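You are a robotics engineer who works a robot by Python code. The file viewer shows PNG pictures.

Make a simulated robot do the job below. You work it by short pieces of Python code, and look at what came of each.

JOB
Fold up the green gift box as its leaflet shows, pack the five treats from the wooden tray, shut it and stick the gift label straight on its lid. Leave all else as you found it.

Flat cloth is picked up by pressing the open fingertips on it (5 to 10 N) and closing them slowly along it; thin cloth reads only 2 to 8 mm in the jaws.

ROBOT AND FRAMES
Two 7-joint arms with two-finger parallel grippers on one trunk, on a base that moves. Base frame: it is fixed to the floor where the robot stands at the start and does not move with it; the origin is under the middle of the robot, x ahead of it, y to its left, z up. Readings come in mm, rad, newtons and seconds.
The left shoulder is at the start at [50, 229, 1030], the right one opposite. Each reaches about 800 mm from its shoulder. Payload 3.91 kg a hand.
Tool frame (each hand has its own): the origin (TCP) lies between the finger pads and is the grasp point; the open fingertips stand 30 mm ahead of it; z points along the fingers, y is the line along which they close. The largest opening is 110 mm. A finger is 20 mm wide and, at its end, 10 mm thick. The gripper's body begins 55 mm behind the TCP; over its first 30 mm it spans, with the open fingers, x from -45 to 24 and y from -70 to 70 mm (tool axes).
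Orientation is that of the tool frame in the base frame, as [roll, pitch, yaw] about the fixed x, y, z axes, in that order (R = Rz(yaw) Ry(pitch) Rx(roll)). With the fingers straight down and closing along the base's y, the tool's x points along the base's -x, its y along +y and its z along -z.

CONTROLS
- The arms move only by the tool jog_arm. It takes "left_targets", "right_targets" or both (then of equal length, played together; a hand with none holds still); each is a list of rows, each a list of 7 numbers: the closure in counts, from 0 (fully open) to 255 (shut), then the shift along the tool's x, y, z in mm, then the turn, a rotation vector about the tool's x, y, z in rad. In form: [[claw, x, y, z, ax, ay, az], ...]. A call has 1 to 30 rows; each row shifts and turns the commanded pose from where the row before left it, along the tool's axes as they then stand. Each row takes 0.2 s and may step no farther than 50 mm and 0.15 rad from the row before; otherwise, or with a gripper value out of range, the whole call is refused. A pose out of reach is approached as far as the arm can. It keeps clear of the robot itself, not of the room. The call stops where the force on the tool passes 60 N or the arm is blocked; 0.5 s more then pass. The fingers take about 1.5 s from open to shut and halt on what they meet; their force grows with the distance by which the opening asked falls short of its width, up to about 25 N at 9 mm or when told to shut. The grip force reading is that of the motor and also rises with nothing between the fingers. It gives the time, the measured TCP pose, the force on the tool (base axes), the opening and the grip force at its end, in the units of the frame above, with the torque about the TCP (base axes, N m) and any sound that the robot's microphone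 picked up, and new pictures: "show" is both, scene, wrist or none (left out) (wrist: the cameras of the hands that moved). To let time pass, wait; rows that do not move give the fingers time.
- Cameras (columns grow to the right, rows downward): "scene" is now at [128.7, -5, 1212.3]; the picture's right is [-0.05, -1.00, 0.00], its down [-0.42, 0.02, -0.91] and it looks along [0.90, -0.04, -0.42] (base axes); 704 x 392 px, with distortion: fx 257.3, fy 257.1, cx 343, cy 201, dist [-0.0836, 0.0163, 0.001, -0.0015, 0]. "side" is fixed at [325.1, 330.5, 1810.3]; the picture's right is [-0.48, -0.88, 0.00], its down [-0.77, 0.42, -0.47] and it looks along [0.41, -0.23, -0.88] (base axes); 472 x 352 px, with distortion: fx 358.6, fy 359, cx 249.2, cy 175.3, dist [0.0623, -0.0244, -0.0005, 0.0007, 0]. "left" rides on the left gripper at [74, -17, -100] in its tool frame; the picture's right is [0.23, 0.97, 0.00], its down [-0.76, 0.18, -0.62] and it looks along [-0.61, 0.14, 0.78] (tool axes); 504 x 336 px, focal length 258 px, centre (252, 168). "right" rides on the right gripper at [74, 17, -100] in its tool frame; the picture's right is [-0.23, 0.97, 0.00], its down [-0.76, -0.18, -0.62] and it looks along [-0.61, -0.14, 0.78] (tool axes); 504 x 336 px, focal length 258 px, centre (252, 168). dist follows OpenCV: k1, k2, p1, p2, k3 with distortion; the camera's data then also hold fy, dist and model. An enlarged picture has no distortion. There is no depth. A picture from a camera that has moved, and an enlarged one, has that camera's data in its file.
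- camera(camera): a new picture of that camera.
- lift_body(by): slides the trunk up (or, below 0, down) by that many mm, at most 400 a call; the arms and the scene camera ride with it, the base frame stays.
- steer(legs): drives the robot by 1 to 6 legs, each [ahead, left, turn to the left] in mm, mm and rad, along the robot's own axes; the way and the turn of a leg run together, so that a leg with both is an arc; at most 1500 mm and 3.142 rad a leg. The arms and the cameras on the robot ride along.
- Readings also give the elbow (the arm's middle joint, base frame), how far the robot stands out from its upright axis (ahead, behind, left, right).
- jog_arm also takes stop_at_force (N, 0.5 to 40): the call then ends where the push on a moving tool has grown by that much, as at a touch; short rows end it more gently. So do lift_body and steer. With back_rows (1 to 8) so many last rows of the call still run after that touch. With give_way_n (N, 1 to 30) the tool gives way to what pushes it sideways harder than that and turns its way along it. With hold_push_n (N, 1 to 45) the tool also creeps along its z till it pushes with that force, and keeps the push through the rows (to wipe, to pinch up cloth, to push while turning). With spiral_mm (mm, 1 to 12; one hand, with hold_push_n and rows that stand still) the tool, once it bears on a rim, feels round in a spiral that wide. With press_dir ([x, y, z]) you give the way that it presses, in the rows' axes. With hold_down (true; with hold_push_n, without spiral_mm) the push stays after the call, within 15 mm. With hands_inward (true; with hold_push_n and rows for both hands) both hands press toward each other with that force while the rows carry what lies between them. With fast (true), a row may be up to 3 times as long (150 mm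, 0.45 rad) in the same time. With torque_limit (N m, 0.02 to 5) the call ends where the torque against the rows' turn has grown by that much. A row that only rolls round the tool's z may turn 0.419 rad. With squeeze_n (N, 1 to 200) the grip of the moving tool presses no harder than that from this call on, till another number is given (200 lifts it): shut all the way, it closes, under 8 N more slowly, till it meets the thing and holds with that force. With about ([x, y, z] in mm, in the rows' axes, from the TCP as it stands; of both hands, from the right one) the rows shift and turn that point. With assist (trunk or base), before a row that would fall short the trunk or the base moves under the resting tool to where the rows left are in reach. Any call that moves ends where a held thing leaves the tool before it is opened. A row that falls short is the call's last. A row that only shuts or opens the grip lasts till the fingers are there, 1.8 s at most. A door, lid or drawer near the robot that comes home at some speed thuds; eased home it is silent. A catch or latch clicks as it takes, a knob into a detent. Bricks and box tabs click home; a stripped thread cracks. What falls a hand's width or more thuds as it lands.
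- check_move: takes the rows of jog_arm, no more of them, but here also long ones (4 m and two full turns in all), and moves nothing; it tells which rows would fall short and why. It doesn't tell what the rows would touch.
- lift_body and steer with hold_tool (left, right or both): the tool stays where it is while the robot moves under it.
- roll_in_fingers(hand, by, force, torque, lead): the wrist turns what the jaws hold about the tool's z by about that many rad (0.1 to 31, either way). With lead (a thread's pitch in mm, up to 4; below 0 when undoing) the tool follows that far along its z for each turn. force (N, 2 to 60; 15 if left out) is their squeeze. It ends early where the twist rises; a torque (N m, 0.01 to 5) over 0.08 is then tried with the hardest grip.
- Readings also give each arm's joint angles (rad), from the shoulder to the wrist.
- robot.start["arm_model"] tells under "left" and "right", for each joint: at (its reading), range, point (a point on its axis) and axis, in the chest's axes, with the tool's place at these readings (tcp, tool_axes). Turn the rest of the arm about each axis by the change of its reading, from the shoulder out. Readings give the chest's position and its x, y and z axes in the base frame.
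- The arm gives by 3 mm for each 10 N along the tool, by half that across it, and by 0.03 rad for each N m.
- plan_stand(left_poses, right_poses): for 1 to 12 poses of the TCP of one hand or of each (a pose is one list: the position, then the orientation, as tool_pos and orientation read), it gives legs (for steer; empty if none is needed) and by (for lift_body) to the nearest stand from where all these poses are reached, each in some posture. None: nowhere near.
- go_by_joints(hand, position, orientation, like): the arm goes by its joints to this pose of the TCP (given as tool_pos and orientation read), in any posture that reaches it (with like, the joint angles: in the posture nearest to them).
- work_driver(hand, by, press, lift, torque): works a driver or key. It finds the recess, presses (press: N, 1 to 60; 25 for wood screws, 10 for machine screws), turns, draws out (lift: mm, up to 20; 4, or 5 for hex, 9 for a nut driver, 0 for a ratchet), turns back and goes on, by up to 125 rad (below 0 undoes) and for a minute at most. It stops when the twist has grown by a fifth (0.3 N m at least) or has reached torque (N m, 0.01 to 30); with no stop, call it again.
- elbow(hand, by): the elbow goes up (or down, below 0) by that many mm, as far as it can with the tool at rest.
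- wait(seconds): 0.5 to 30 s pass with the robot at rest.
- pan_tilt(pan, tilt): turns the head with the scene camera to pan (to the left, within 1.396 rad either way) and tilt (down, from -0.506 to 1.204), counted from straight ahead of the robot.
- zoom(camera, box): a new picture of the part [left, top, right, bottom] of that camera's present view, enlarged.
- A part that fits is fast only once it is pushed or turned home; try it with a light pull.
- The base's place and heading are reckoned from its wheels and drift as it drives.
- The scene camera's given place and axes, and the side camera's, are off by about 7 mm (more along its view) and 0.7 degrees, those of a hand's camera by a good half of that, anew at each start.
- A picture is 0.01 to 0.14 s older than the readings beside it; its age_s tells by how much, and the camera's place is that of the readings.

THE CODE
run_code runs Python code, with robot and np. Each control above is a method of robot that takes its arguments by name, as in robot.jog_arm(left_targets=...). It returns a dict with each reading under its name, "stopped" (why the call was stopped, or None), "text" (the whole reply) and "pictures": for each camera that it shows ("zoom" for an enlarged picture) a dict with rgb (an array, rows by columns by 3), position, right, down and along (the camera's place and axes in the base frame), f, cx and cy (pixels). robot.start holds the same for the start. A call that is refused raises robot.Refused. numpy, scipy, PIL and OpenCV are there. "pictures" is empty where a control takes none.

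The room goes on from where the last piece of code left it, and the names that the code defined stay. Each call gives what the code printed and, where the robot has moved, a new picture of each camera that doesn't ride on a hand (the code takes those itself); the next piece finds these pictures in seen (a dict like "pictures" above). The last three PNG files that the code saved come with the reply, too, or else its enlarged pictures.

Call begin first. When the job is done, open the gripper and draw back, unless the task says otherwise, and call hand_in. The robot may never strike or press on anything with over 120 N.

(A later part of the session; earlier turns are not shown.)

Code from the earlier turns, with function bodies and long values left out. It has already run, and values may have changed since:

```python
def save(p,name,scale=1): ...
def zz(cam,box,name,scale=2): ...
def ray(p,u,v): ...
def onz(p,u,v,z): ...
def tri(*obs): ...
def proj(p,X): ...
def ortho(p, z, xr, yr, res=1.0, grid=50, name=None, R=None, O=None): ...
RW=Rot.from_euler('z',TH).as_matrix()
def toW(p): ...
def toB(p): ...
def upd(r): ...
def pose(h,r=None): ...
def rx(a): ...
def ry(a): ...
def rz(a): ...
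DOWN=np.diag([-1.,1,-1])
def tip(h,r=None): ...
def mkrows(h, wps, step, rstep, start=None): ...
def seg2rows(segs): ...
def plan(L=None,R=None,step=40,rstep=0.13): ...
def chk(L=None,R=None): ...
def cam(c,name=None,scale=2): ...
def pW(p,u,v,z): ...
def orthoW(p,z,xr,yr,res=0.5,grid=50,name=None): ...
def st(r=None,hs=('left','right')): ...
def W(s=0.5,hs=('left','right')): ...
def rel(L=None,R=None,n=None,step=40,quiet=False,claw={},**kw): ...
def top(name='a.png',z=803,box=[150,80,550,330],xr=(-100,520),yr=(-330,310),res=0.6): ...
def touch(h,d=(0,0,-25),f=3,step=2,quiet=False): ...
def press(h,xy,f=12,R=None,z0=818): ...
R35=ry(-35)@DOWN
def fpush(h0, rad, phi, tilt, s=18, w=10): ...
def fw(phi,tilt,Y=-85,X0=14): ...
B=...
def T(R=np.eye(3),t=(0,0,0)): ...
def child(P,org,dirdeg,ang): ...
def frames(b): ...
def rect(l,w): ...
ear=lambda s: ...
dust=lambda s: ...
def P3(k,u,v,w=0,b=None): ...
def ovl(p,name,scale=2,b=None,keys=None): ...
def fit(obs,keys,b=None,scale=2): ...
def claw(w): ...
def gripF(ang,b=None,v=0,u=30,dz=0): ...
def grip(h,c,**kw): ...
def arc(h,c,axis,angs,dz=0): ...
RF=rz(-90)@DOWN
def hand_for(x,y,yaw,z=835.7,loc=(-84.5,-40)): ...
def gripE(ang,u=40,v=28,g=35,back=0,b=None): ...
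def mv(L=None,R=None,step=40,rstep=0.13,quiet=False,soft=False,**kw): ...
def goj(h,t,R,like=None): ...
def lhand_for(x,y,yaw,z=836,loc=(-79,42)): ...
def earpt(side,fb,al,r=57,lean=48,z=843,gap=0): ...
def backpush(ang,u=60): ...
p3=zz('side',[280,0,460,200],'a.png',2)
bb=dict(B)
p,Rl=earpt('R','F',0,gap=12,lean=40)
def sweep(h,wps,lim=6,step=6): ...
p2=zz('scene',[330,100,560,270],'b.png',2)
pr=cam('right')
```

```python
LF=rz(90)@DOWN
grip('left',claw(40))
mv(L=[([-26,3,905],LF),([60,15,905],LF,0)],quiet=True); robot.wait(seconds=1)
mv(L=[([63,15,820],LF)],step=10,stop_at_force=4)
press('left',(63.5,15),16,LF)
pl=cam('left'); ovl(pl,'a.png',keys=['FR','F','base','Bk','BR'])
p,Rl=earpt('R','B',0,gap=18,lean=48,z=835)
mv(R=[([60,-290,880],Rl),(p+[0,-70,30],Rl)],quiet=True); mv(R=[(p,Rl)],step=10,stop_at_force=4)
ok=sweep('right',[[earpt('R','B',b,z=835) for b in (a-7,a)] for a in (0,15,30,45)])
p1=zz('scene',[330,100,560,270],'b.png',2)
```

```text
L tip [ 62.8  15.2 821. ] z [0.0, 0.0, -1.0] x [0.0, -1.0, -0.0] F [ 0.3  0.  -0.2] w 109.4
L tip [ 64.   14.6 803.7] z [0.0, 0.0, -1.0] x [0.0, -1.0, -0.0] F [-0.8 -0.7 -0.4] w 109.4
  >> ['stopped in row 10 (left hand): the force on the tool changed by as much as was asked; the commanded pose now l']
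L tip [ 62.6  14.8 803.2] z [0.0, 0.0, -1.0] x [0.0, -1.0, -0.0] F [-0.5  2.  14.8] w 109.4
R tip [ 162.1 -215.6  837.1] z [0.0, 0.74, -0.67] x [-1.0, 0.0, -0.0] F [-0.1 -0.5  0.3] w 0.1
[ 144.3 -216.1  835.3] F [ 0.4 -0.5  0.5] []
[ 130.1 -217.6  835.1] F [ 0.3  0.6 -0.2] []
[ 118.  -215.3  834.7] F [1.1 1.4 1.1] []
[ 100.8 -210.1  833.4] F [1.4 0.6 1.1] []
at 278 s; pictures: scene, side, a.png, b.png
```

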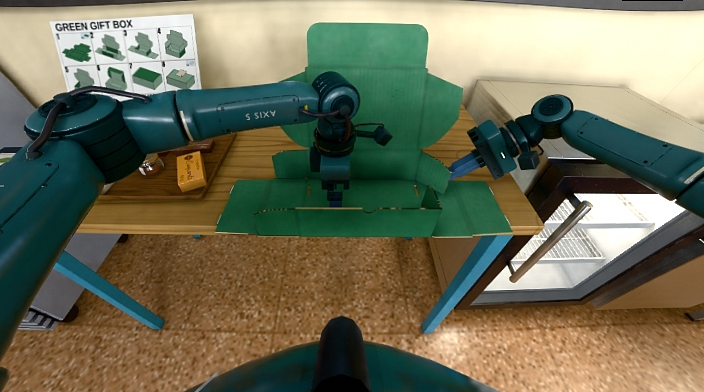

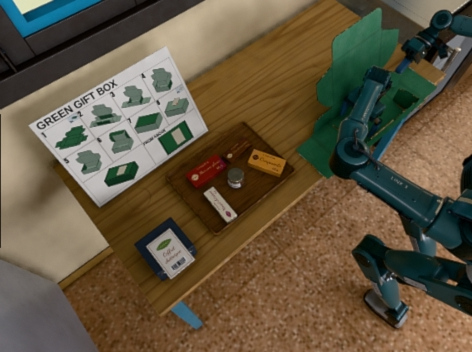

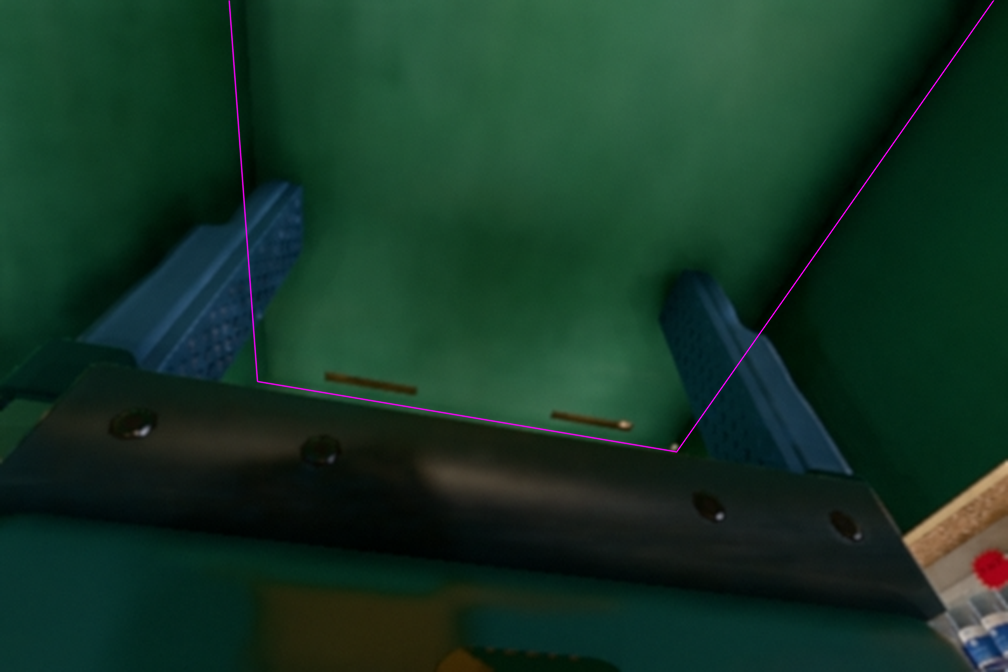

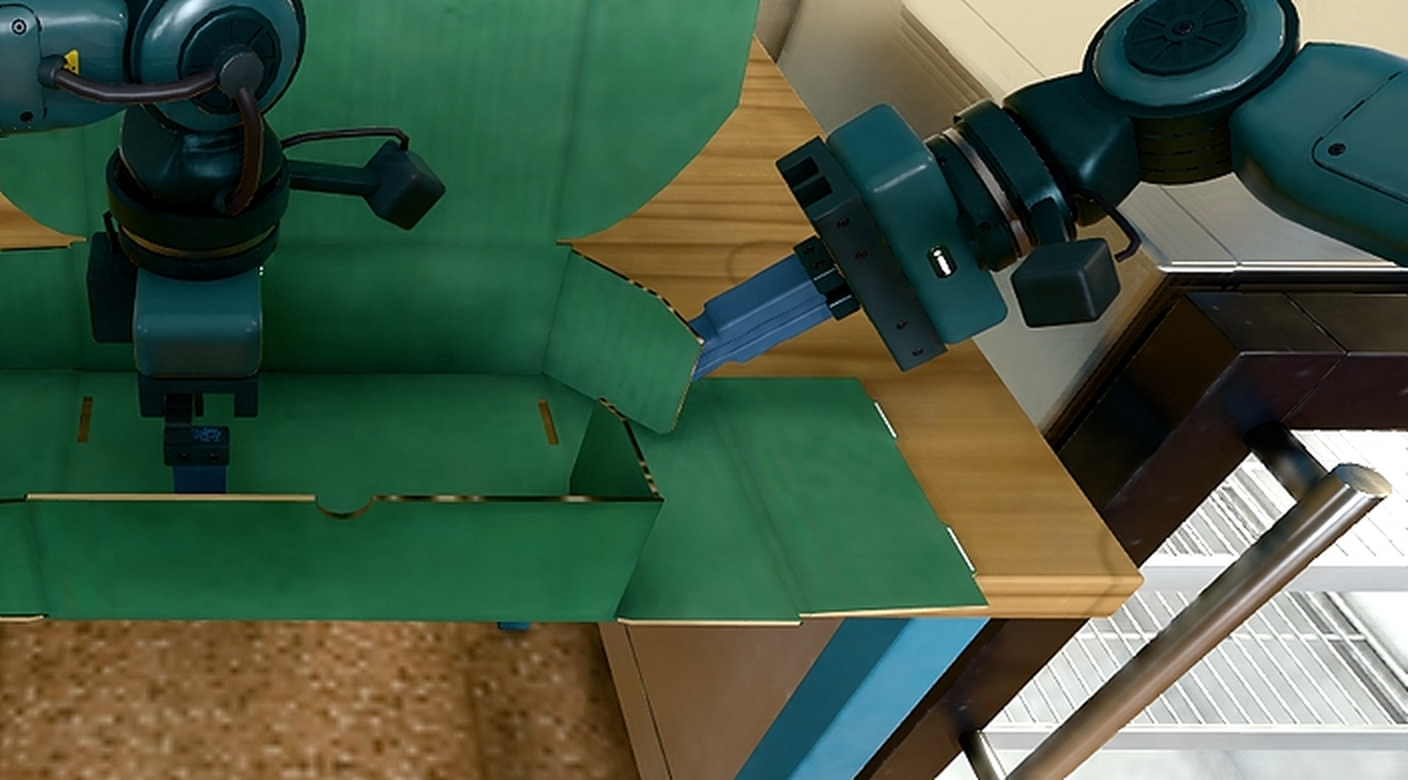

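```python
ok=sweep('right',[[earpt('R','B',b,z=835) for b in (a-7,a)] for a in (60,75,90,105,120,135)],lim=5)
p1=zz('scene',[330,100,560,270],'a.png',2)
if ok:
    mv(R=[earpt('R','B',a,z=835) for a in (120,105)]+[([72,-240,860],)],step=10); W(1)
p2=zz('scene',[330,100,560,270],'b.png',2); B['BR']=90; B['Bk']=87; ovl(p2,'b.png',keys=['FR','F','base','BR','Bk'])
pr=cam('right'); ovl(pr,'c.png',keys=['FR','F','base','BR','Bk'])
```

```text
[  90.1 -198.1  836.2] F [ 1.3 -0.7 -0.1] []
[  80.1 -183.7  834.6] F [-0.2 -1.3  0.1] []
[  76.7 -165.   835.5] F [ 0.7 -1.   1.4] []
[  76.  -155.2  835.6] F [ 0.2 -0.6 -0.2] []
[  77.5 -140.9  834.8] F [ 0.9 -1.1  0.8] []
[  84.6 -126.8  836. ] F [ 0.1 -1.9 -0.6] []
R tip [  72.6 -239.5  859.4] z [0.0, 0.74, -0.67] x [-1.0, 0.01, 0.0] F [ 0.6 -0.4 -0.5] w 0.1
L tip [ 62.6  14.7 803.2] z [0.0, 0.0, -1.0] x [0.0, -1.0, -0.0] F [-0.4  2.2 13.7] w 109.4
R tip [  71.7 -240.   859.5] z [0.0, 0.74, -0.67] x [-1.0, 0.0, 0.0] F [ 0.4 -0.3 -1. ] w 0.1
at 289 s; pictures: scene, side, a.png, b.png, c.png
```

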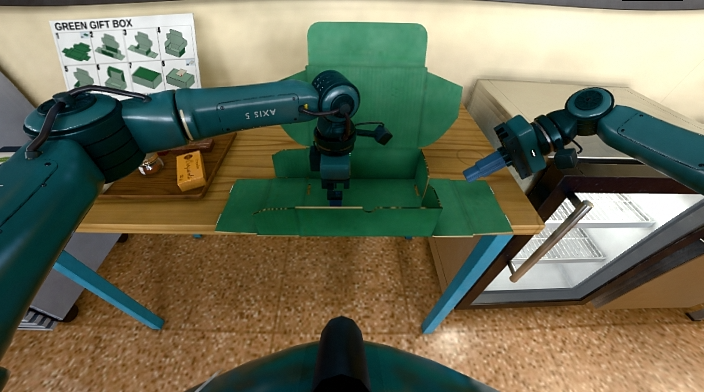

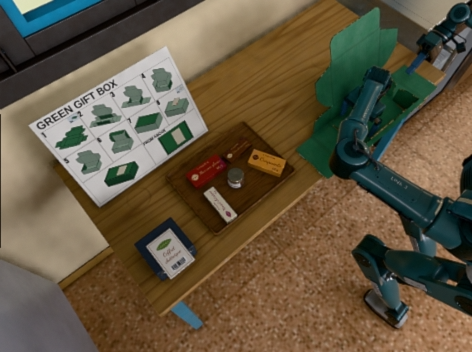

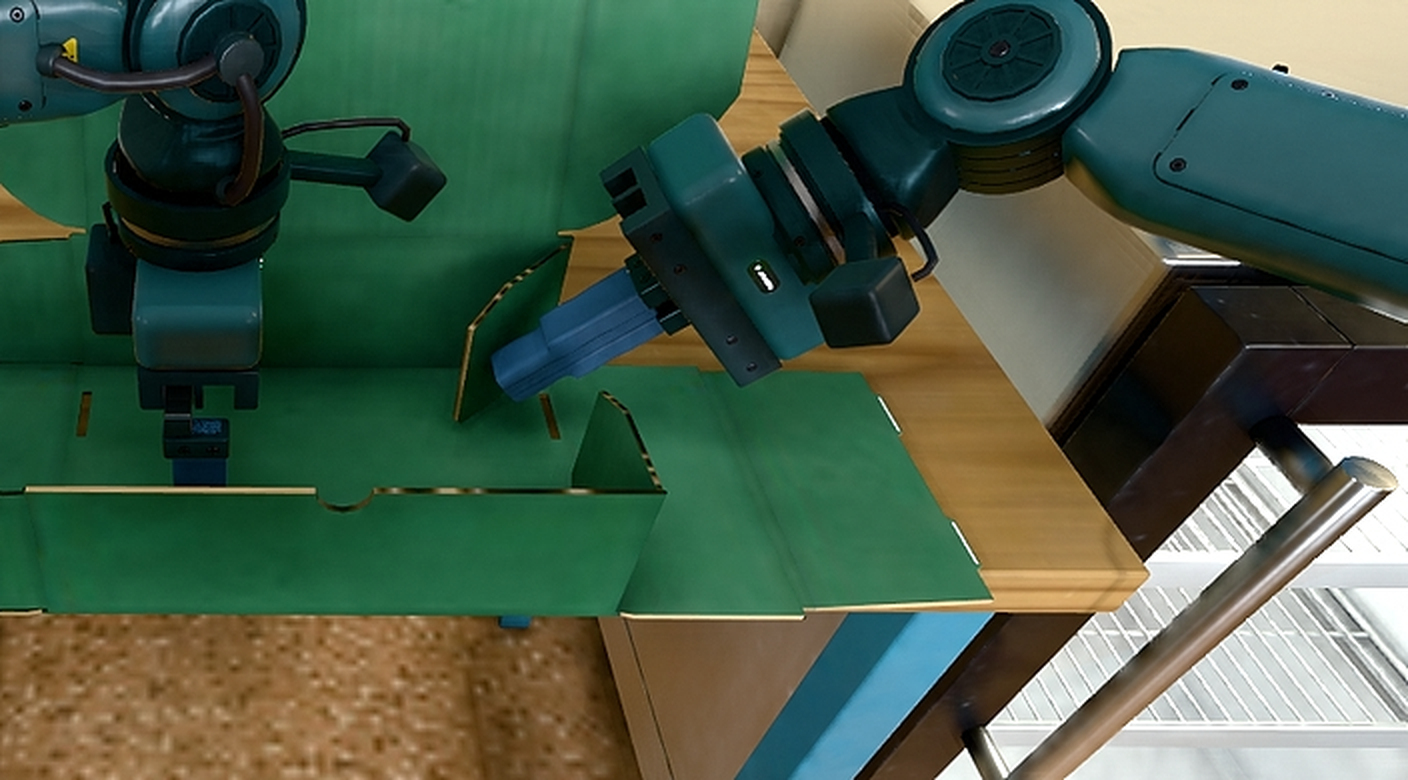

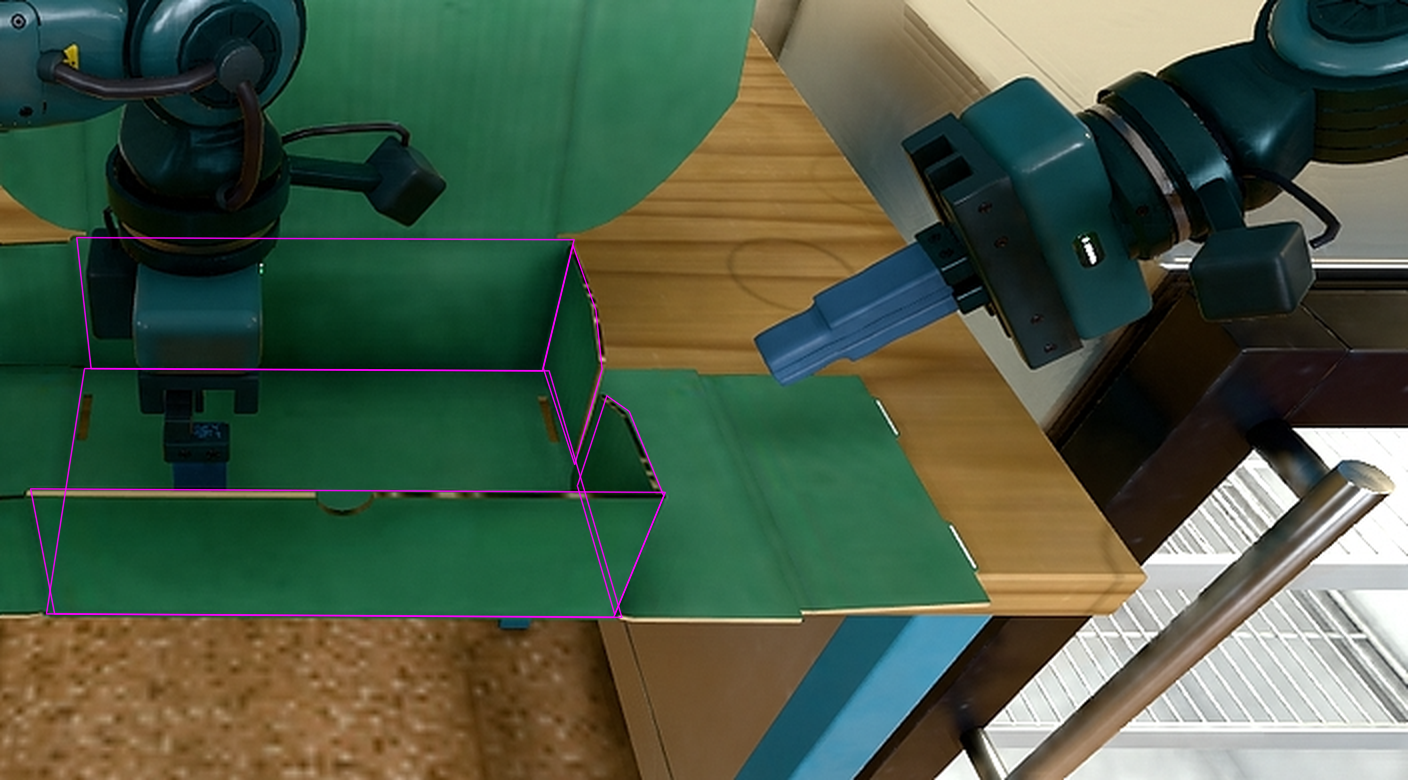

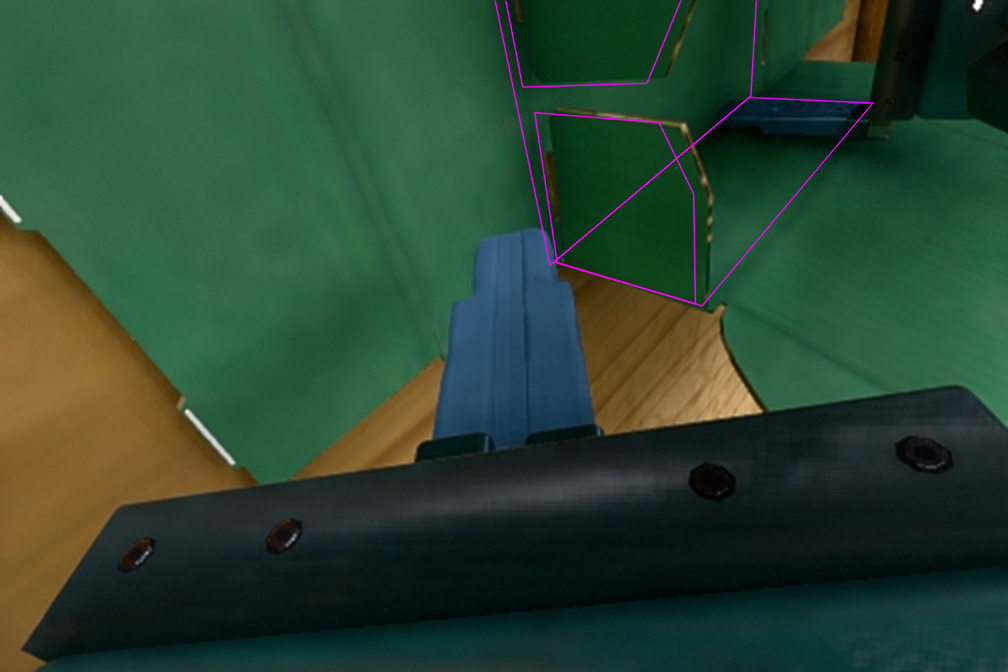

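```python
B.update(BR=91,FR=91,Bk=87)
rel(L=[0,0,105],quiet=True)
mv(L=[([50,200,930],rz(45)@DOWN,255),([50,230,910],rx(-48)@DOWN)],R=[([60,-230,920],DOWN,0),([60,-200,910],RF)])
mv(R=[([61,-95,905],RF)],quiet=True)
mv(R=[([62,-95,820],RF)],step=10,stop_at_force=4)
press('right',(63.5,-95),16,RF)
pr=cam('right'); ovl(pr,'a.png',keys=['FR','F','base','Bk','BR'])
p,Rl=earpt('L','B',0,gap=18,lean=48,z=835)
mv(L=[(p+[0,70,40],Rl)],quiet=True); mv(L=[(p,Rl)],step=10,stop_at_force=4)
ok=sweep('left',[[earpt('L','B',b,z=835) for b in (a-7,a)] for a in (0,15,30,45)],lim=5)
p1=zz('scene',[150,100,420,270],'b.png',2)
```

```text
L tip [ 53.3 228.9 910.5] z [-0.0, -0.75, -0.66] x [-1.0, 0.0, -0.0] F [ 0.5 -0.  -0.5] w 0.0
R tip [  57.8 -197.2  909.7] z [0.0, 0.0, -1.0] x [-0.01, 1.0, 0.0] F [-0.3  0.1 -0.5] w 110.1
R tip [ 62.5 -94.9 819.9] z [-0.0, -0.0, -1.0] x [-0.0, 1.0, 0.0] F [-0.3  0.7 -0.3] w 110.1
R tip [ 64.5 -93.9 802.5] z [-0.0, -0.0, -1.0] x [-0.0, 1.0, 0.0] F [-0.5 -0.5  0.1] w 110.1
  >> ['stopped in row 10 (right hand): the force on the tool changed by as much as was asked; the commanded pose now ']
R tip [ 64.5 -94.  802.4] z [-0.0, -0.0, -1.0] x [-0.0, 1.0, 0.0] F [-1.2 -2.2 15.6] w 110.1
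L tip [162.5 136.7 834.5] z [-0.01, -0.74, -0.67] x [-1.0, 0.01, 0.0] F [ 0.6 -0.1 -0.1] w 0.0
[147.5 135.7 834.5] F [1.7 0.7 0.3] []
[132.9 134.8 835.4] F [ 0.8 -0.8  0.8] []
[118.  136.4 835.8] F [ 0.9 -0.4  0. ] []
[104.6 126.9 833.4] F [1.6 0.6 0.6] []
at 317 s; pictures: scene, side, a.png, b.png
```

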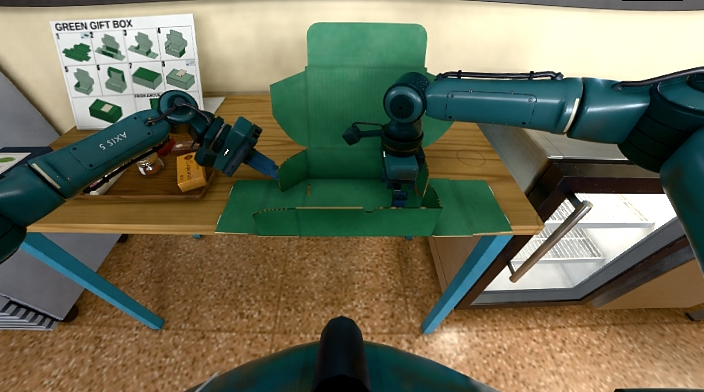

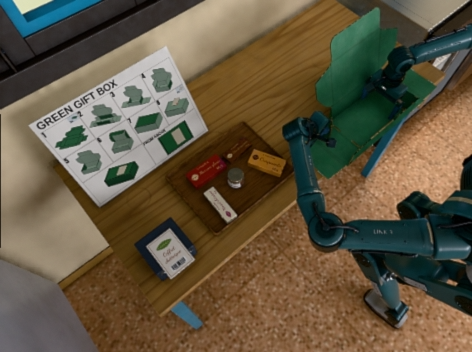

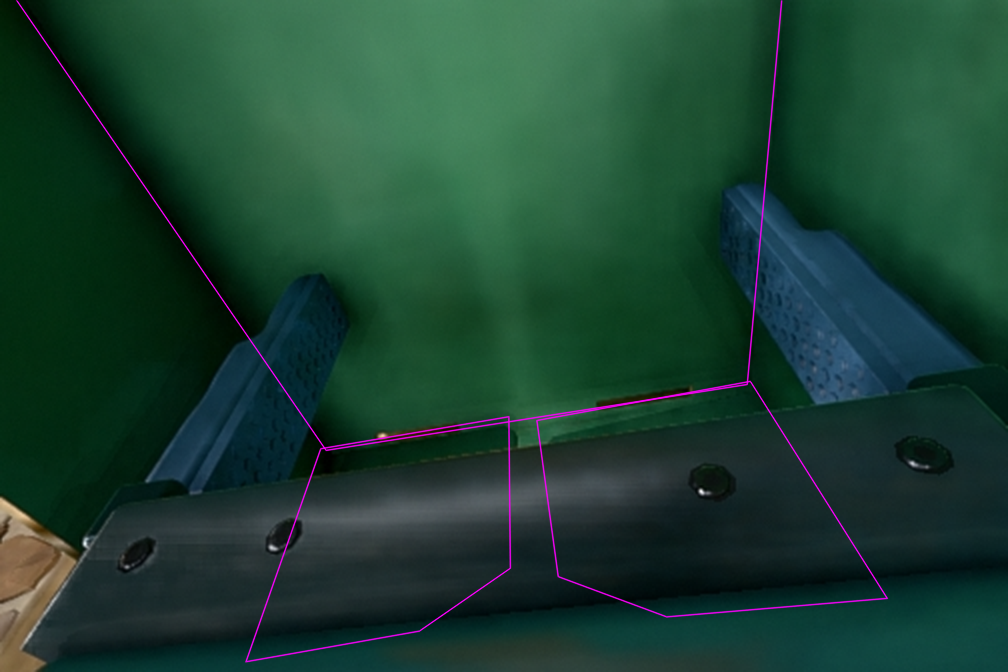

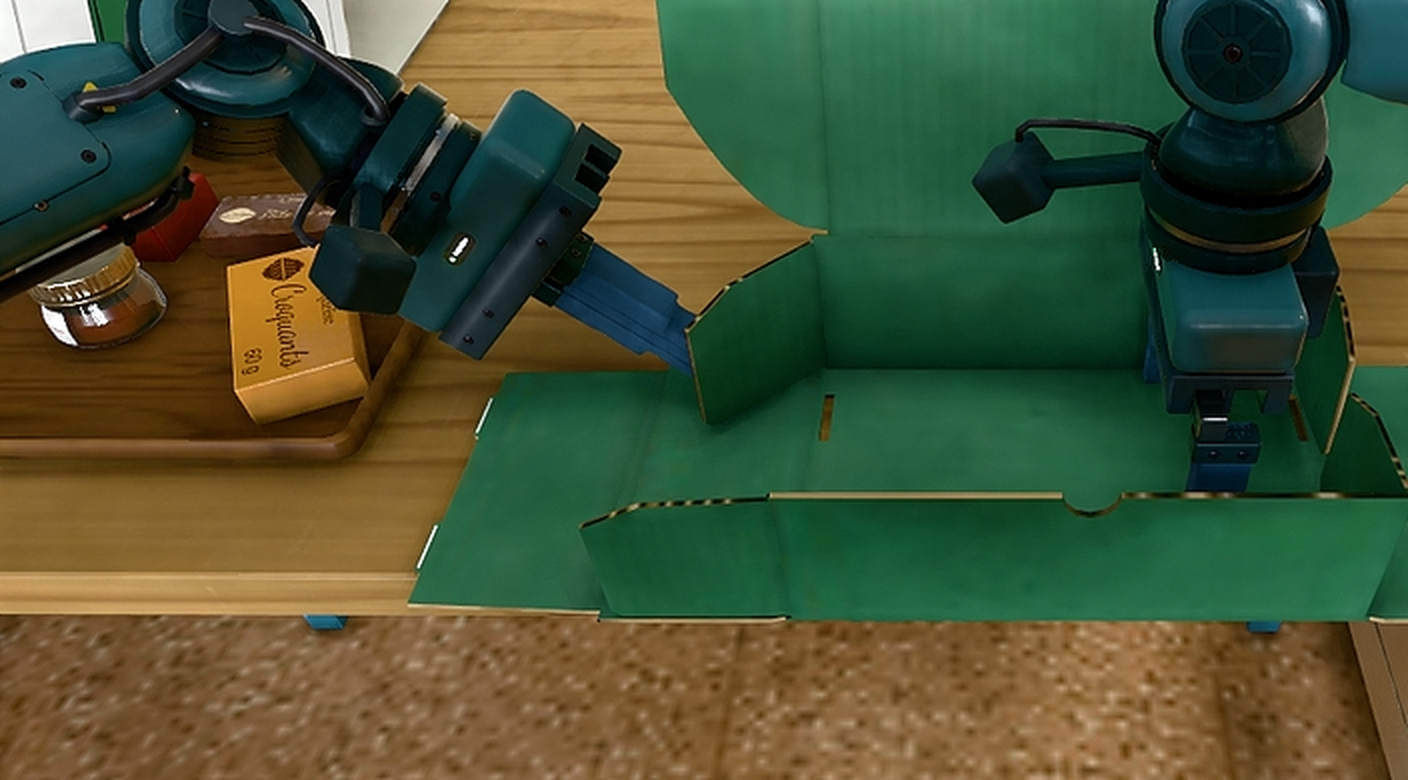

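```python
ok=sweep('left',[[earpt('L','B',b,z=835) for b in (a-7,a)] for a in (60,75,90,105,120,134)],lim=5)
assert ok
mv(L=[earpt('L','B',a,z=835) for a in (120,105)]+[([72,160,860],),([60,200,890],)],step=10)
p1=zz('scene',[150,100,420,270],'a.png',2)
rel(R=[0,0,12],quiet=True)
press('right',(47,-95),16,RF,z0=812)
p,Rl=earpt('L','F',0,gap=14,lean=40,z=835)
mv(L=[(p+[0,70,55],Rl)],quiet=True); mv(L=[(p,Rl)],step=10,stop_at_force=4)
ok=sweep('left',[[earpt('L','F',b,z=835,lean=40) for b in (a-7,a)] for a in (0,15,30,45)],lim=5)
p1=zz('scene',[150,100,420,270],'b.png',2)
```

```text
[ 88.4 119.3 836. ] F [ 0.6  0.5 -0.1] []
[ 84.  104.3 835.4] F [-0.2  1.9  1.1] []
[ 77.7  85.6 834.9] F [-0.2  1.2 -1. ] []
[ 77.1  73.8 834.8] F [0.7 0.5 0.6] []
[ 79.9  60.4 834.7] F [0.4 1.  0.8] []
[ 83.6  48.2 836.7] F [-0.   1.3  0.5] []
L tip [ 60.1 198.9 888.6] z [-0.01, -0.74, -0.67] x [-1.0, 0.0, 0.0] F [0.7 0.3 0.6] w 0.0
R tip [ 47.5 -94.3 802.5] z [-0.0, 0.0, -1.0] x [-0.0, 1.0, 0.0] F [-0.2  0.  -1.2] w 110.1
  >> ['stopped in row 7 (right hand): the force on the tool changed by as much as was asked; the commanded pose now l']
R tip [ 47.6 -94.3 802.4] z [-0.0, 0.0, -1.0] x [-0.0, 1.0, 0.0] F [-1.7 -1.7 14. ] w 110.1
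L tip [-46.5 135.2 835.1] z [-0.0, -0.64, -0.77] x [-1.0, 0.01, 0.0] F [-0.1  0.6 -0.7] w 0.0
[-36.5 136.3 835.3] F [-0.9 -0.3 -0.8] []
[-21.1 138.1 836.3] F [-0.1 -0.5  0.1] []
[ -5.6 134.5 834.3] F [-1.3 -1.1  0.6] []
[  8.8 130.1 835. ] F [-2.4 -0.1 -0.3] []
at 344 s; pictures: scene, side, a.png, b.png
```

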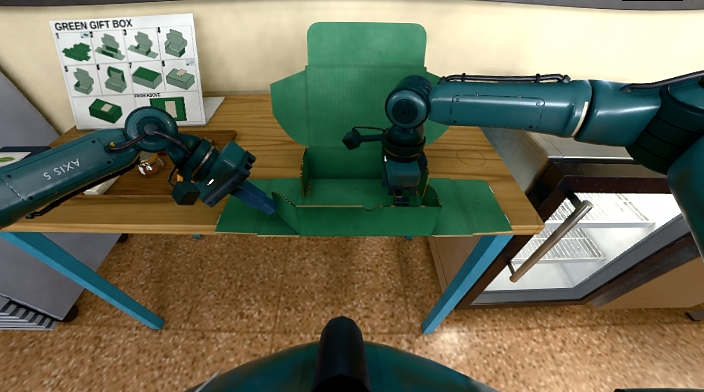

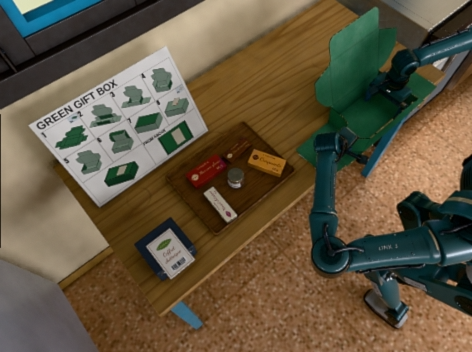

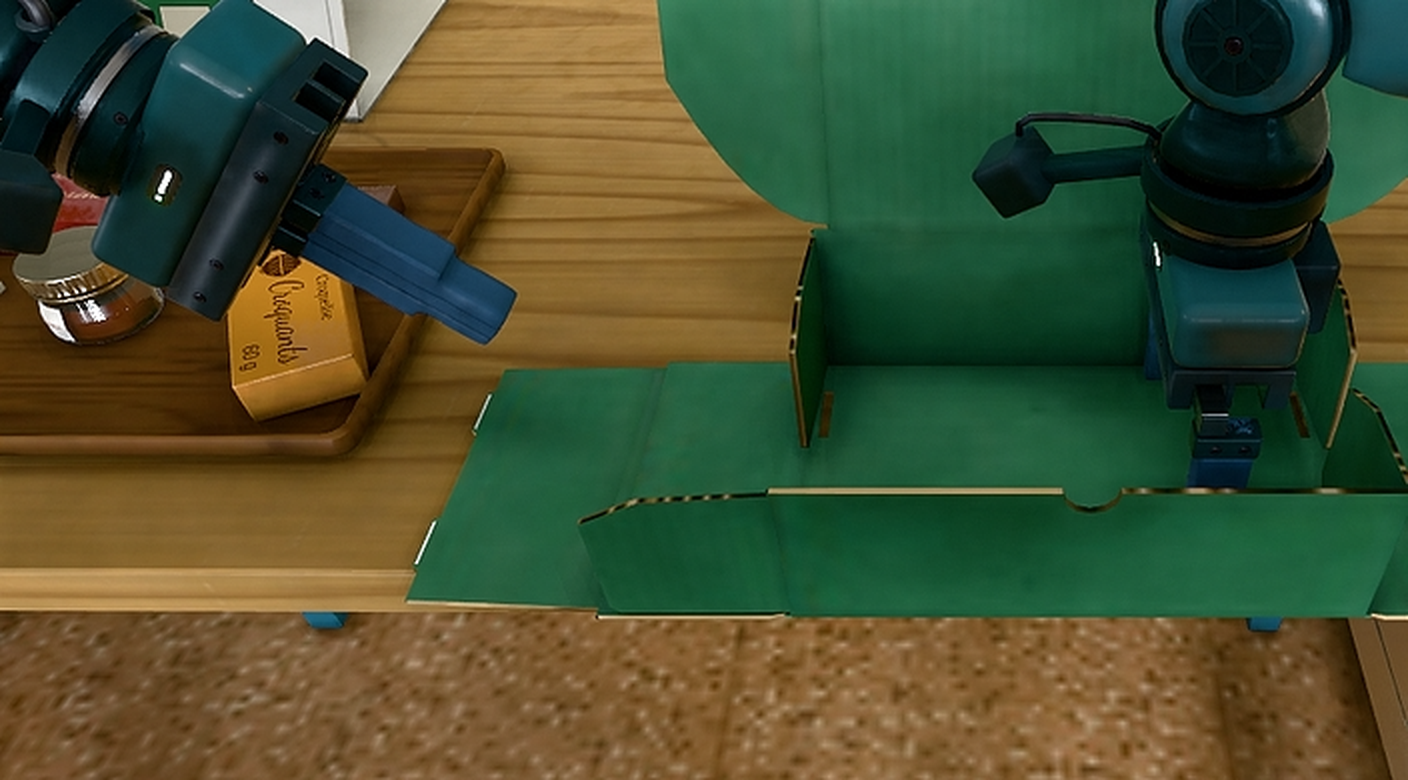

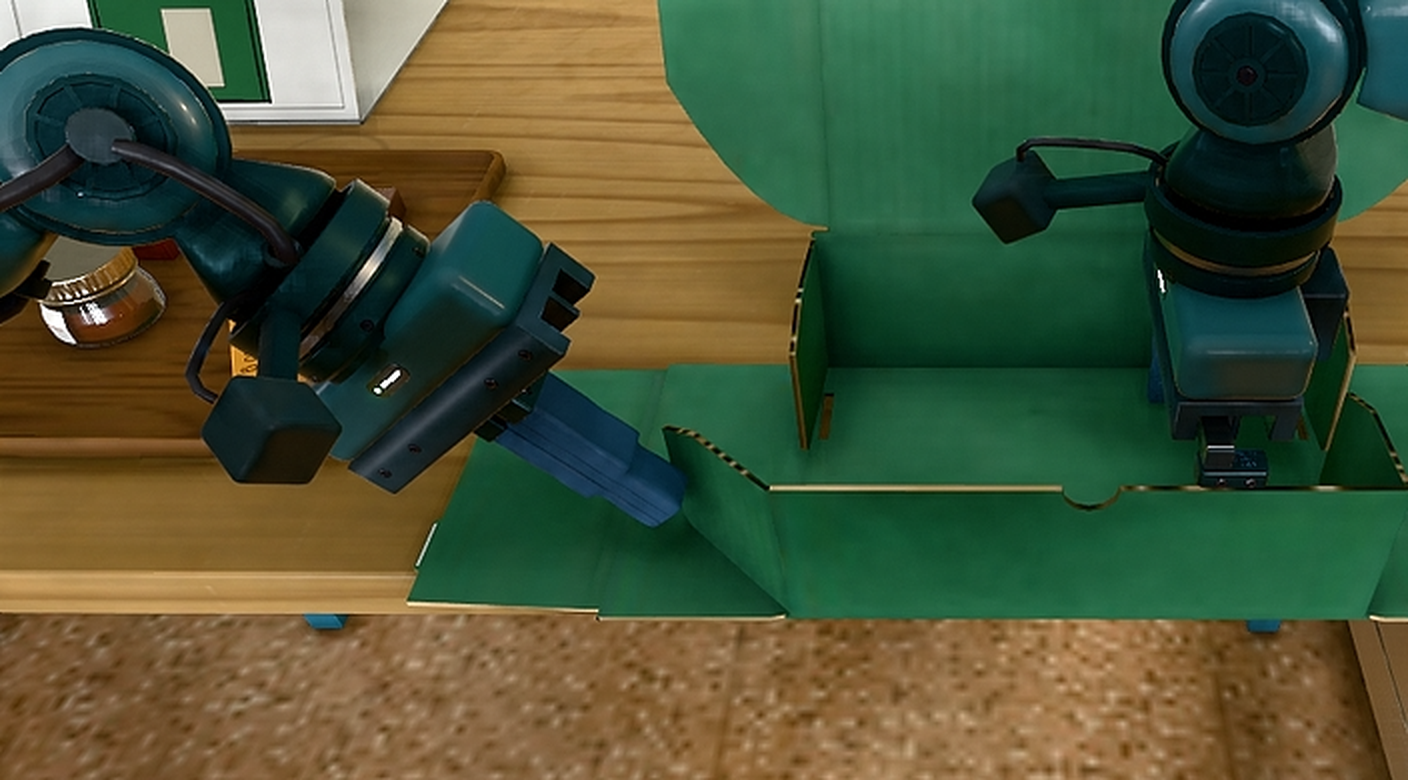

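```python
ok=sweep('left',[[earpt('L','F',b,z=835,lean=40) for b in (a-7,a)] for a in (60,75,90,105,120,134)],lim=5)
assert ok
mv(L=[earpt('L','F',a,z=835,lean=40) for a in (120,105)]+[([35,160,860],),([20,200,890],DOWN)],step=10)
B.update(FL=90,BL=90)
rel(R=[0,0,14],quiet=True); rel(R=[8,0,0],quiet=True)
r=upd(robot.steer(legs=[[-55,0,0]],hold_tool='both')); st(); print(toW(r['chest position']))
press('right',(55,-88),20,RF,z0=812)
p1=zz('scene',[170,70,540,270],'b.png',2); ovl(p1,'b.png')
```

```text
[ 19.6 116.3 835.4] F [-1.   0.9 -0.6] []
[ 30.2 104.1 835.3] F [-0.3 -0.5  0.4] []
[ 32.5  86.5 834.7] F [ 0.   1.1 -1.1] []
[ 34.3  74.  836.4] F [-1.5  0.5 -1. ] []
[ 32.2  60.7 832.1] F [0.3 1.  1.5] []
[ 26.2  47.2 836.8] F [-1.1  0.7  0.4] []
L tip [ 19.6 199.9 890.2] z [0.01, 0.0, -1.0] x [-1.0, 0.0, -0.01] F [0.2 0.7 1.1] w 0.0
L tip [ 20.2 200.8 888.7] z [0.0, 0.0, -1.0] x [-1.0, 0.0, -0.0] F [1.2 0.7 0. ] w 0.0
R tip [ 55.2 -94.6 809.1] z [0.0, -0.0, -1.0] x [-0.0, 1.0, -0.0] F [ 0.3  0.  -0.6] w 110.1
[-476.5    1.4 1029.6]
R tip [ 55.5 -88.4 803.1] z [0.0, -0.0, -1.0] x [-0.0, 1.0, -0.0] F [-0.1  0.2 -0.3] w 110.0
  >> ['stopped in row 7 (right hand): the force on the tool changed by as much as was asked; the commanded pose now l']
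R tip [ 55.6 -88.4 803. ] z [0.0, 0.0, -1.0] x [-0.0, 1.0, 0.0] F [-1.9 -2.2 19.7] w 110.1
at 364 s; pictures: scene, side, b.png
```

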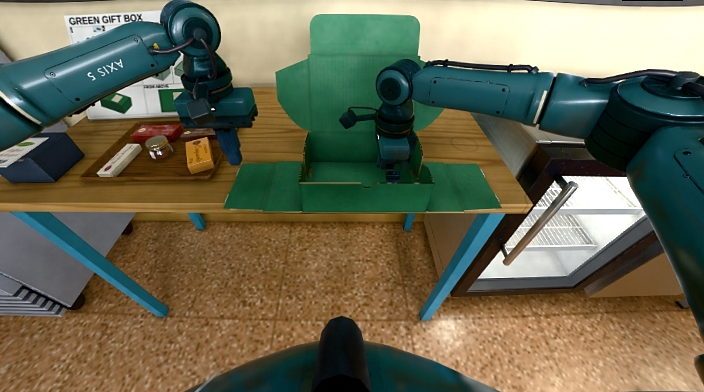

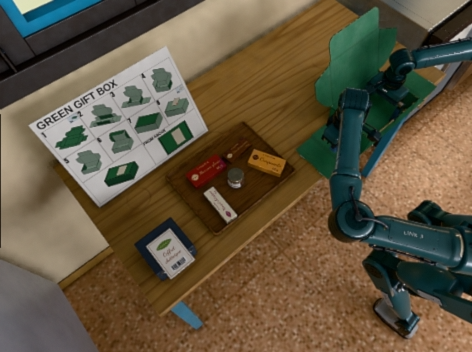

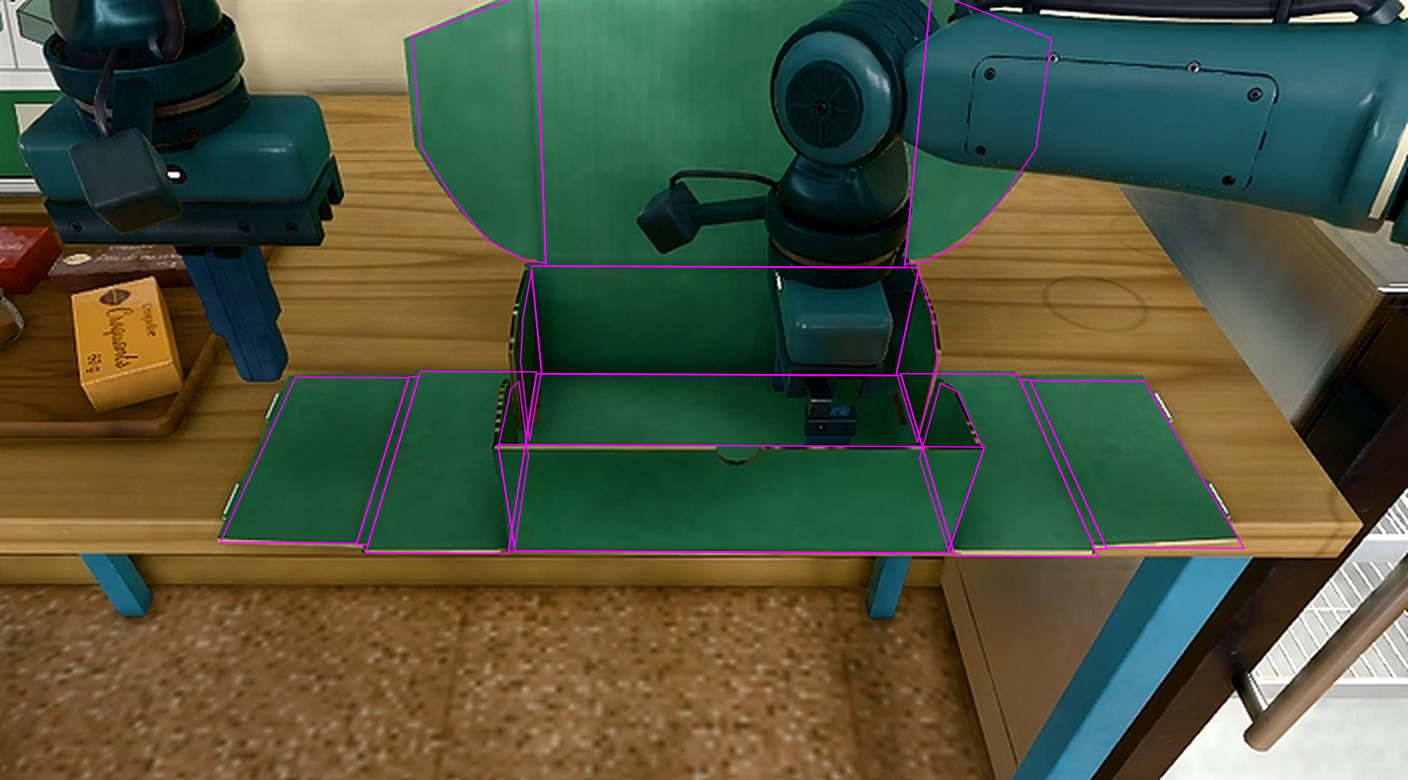

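```python
Rl=rx(-40)@DOWN
mv(L=[([35,160,860],Rl),earpt('L','F',80,z=835,lean=40)],step=20,quiet=True)
sweep('left',[[earpt('L','F',b,z=835,lean=40) for b in (100,120,132,141)]],lim=5)
mv(L=[earpt('L','F',a,z=835,lean=40) for a in (120,105)]+[([35,120,845],),([75,120,845],),earpt('L','B',85,z=835,lean=40)],step=10,quiet=True)
sweep('left',[[earpt('L','B',b,z=835,lean=40) for b in (100,120,130,138)]],lim=5)
mv(L=[earpt('L','B',a,z=835,lean=40) for a in (120,105)]+[([72,150,855],),([40,190,890],)],step=10)
p1=zz('scene',[260,120,450,230],'b.png',2); ovl(p1,'b.png',keys=['FL','BL','FR','BR','base'])
pr=cam('right','a.png')
```

```text
[ 22.2  43.5 835.4] F [ 0.1  1.2 -0.1] []
[ 88.   45.2 834.8] F [ 0.5  1.5 -0.3] []
L tip [ 39.4 189.5 891.6] z [-0.01, -0.64, -0.77] x [-1.0, 0.01, 0.0] F [ 0.1 -0.2 -1. ] w 0.0
at 380 s; pictures: scene, side, b.png, a.png
```

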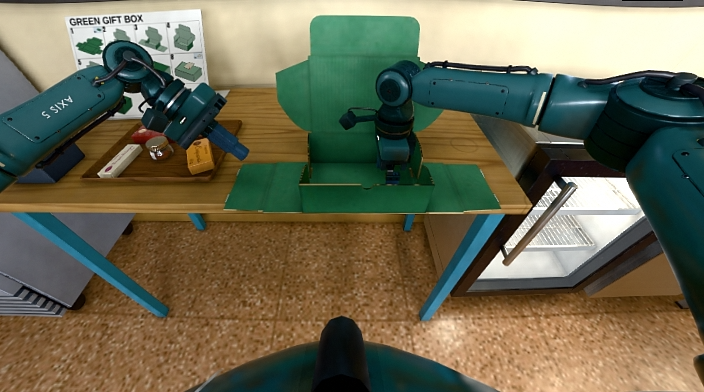

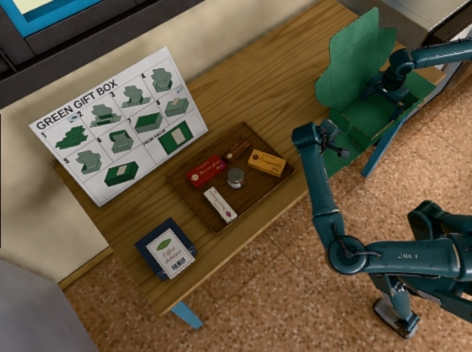

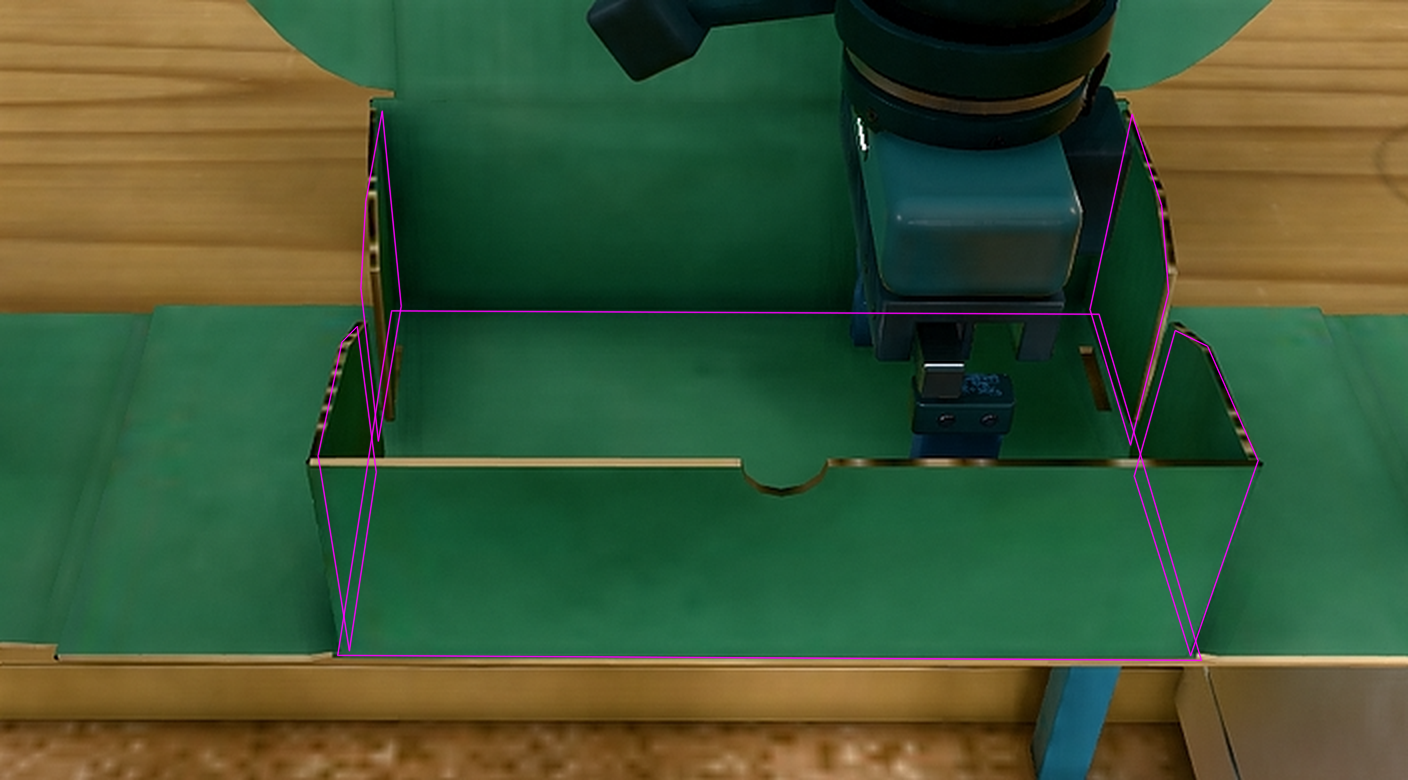

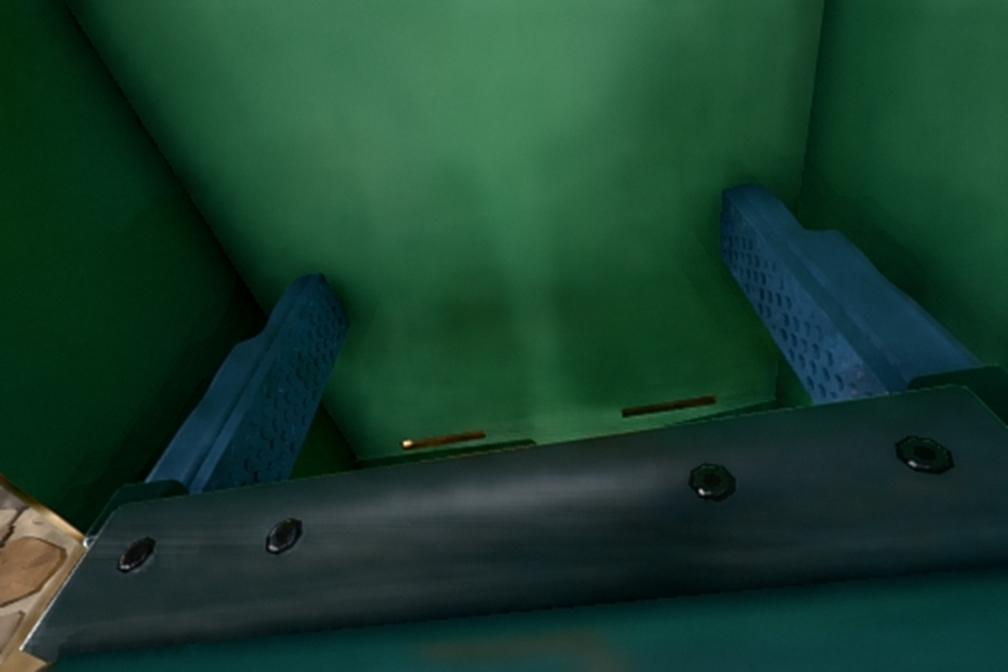

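```python
B.update(FL=92,BL=94)
def sidelift(side,phi,r=118,s=16,dx=0,dz=0):
    sg=1 if side=='L' else -1; a=np.radians(phi)
    c=np.array([B['x']-75+dx, B['y']+sg*(122.5+r*np.cos(a)+3*np.sin(a)+10), 803+r*np.sin(a)-3*np.cos(a)+dz])
    return (c+s*np.array([0.574,0,-0.819])-10*np.array([0.819,0,0.574]),R35)
p,_=sidelift('L',0,dx=-25,dz=-6)
w=[([-20,212,880],DOWN),(p+[-10,0,70],R35),(p,R35),sidelift('L',0,dz=-5)]
chk(L=w+[sidelift('L',a) for a in (20,40,60,75)])
mv(L=w[:3],step=25,quiet=True); mv(L=w[3:],step=4,stop_at_force=3)
ok=sweep('left',[[sidelift('L',b) for b in (a-4,a)] for a in (4,12,20,30)],lim=8); st()
p1=zz('scene',[170,70,460,250],'b.png',2)
```

```text
every row is in reach
L tip [-18.9 209.6 776.7] z [0.58, -0.0, -0.82] x [-0.82, 0.0, -0.58] F [ 0.2  0.6 -0.3] w 0.0
[-20.5 211.8 788.3] F [ 0.   0.  -0.4] []
[-19.3 209.  805.9] F [-2.3  0.4 -1.4] []
[-17.8 204.8 822.2] F [-2.3  3.2 -0.3] []
[-18.7 195.1 839.6] F [ 0.3  0.  -0.6] []
L tip [-18.7 195.1 839.6] z [0.58, -0.0, -0.82] x [-0.82, 0.0, -0.58] F [ 0.3  0.  -0.6] w 0.0
R tip [ 55.9 -88.2 802.9] z [0.0, 0.0, -1.0] x [0.0, 1.0, 0.0] F [-0.1 -2.2 19.6] w 110.1
at 389 s; pictures: scene, side, b.png
```

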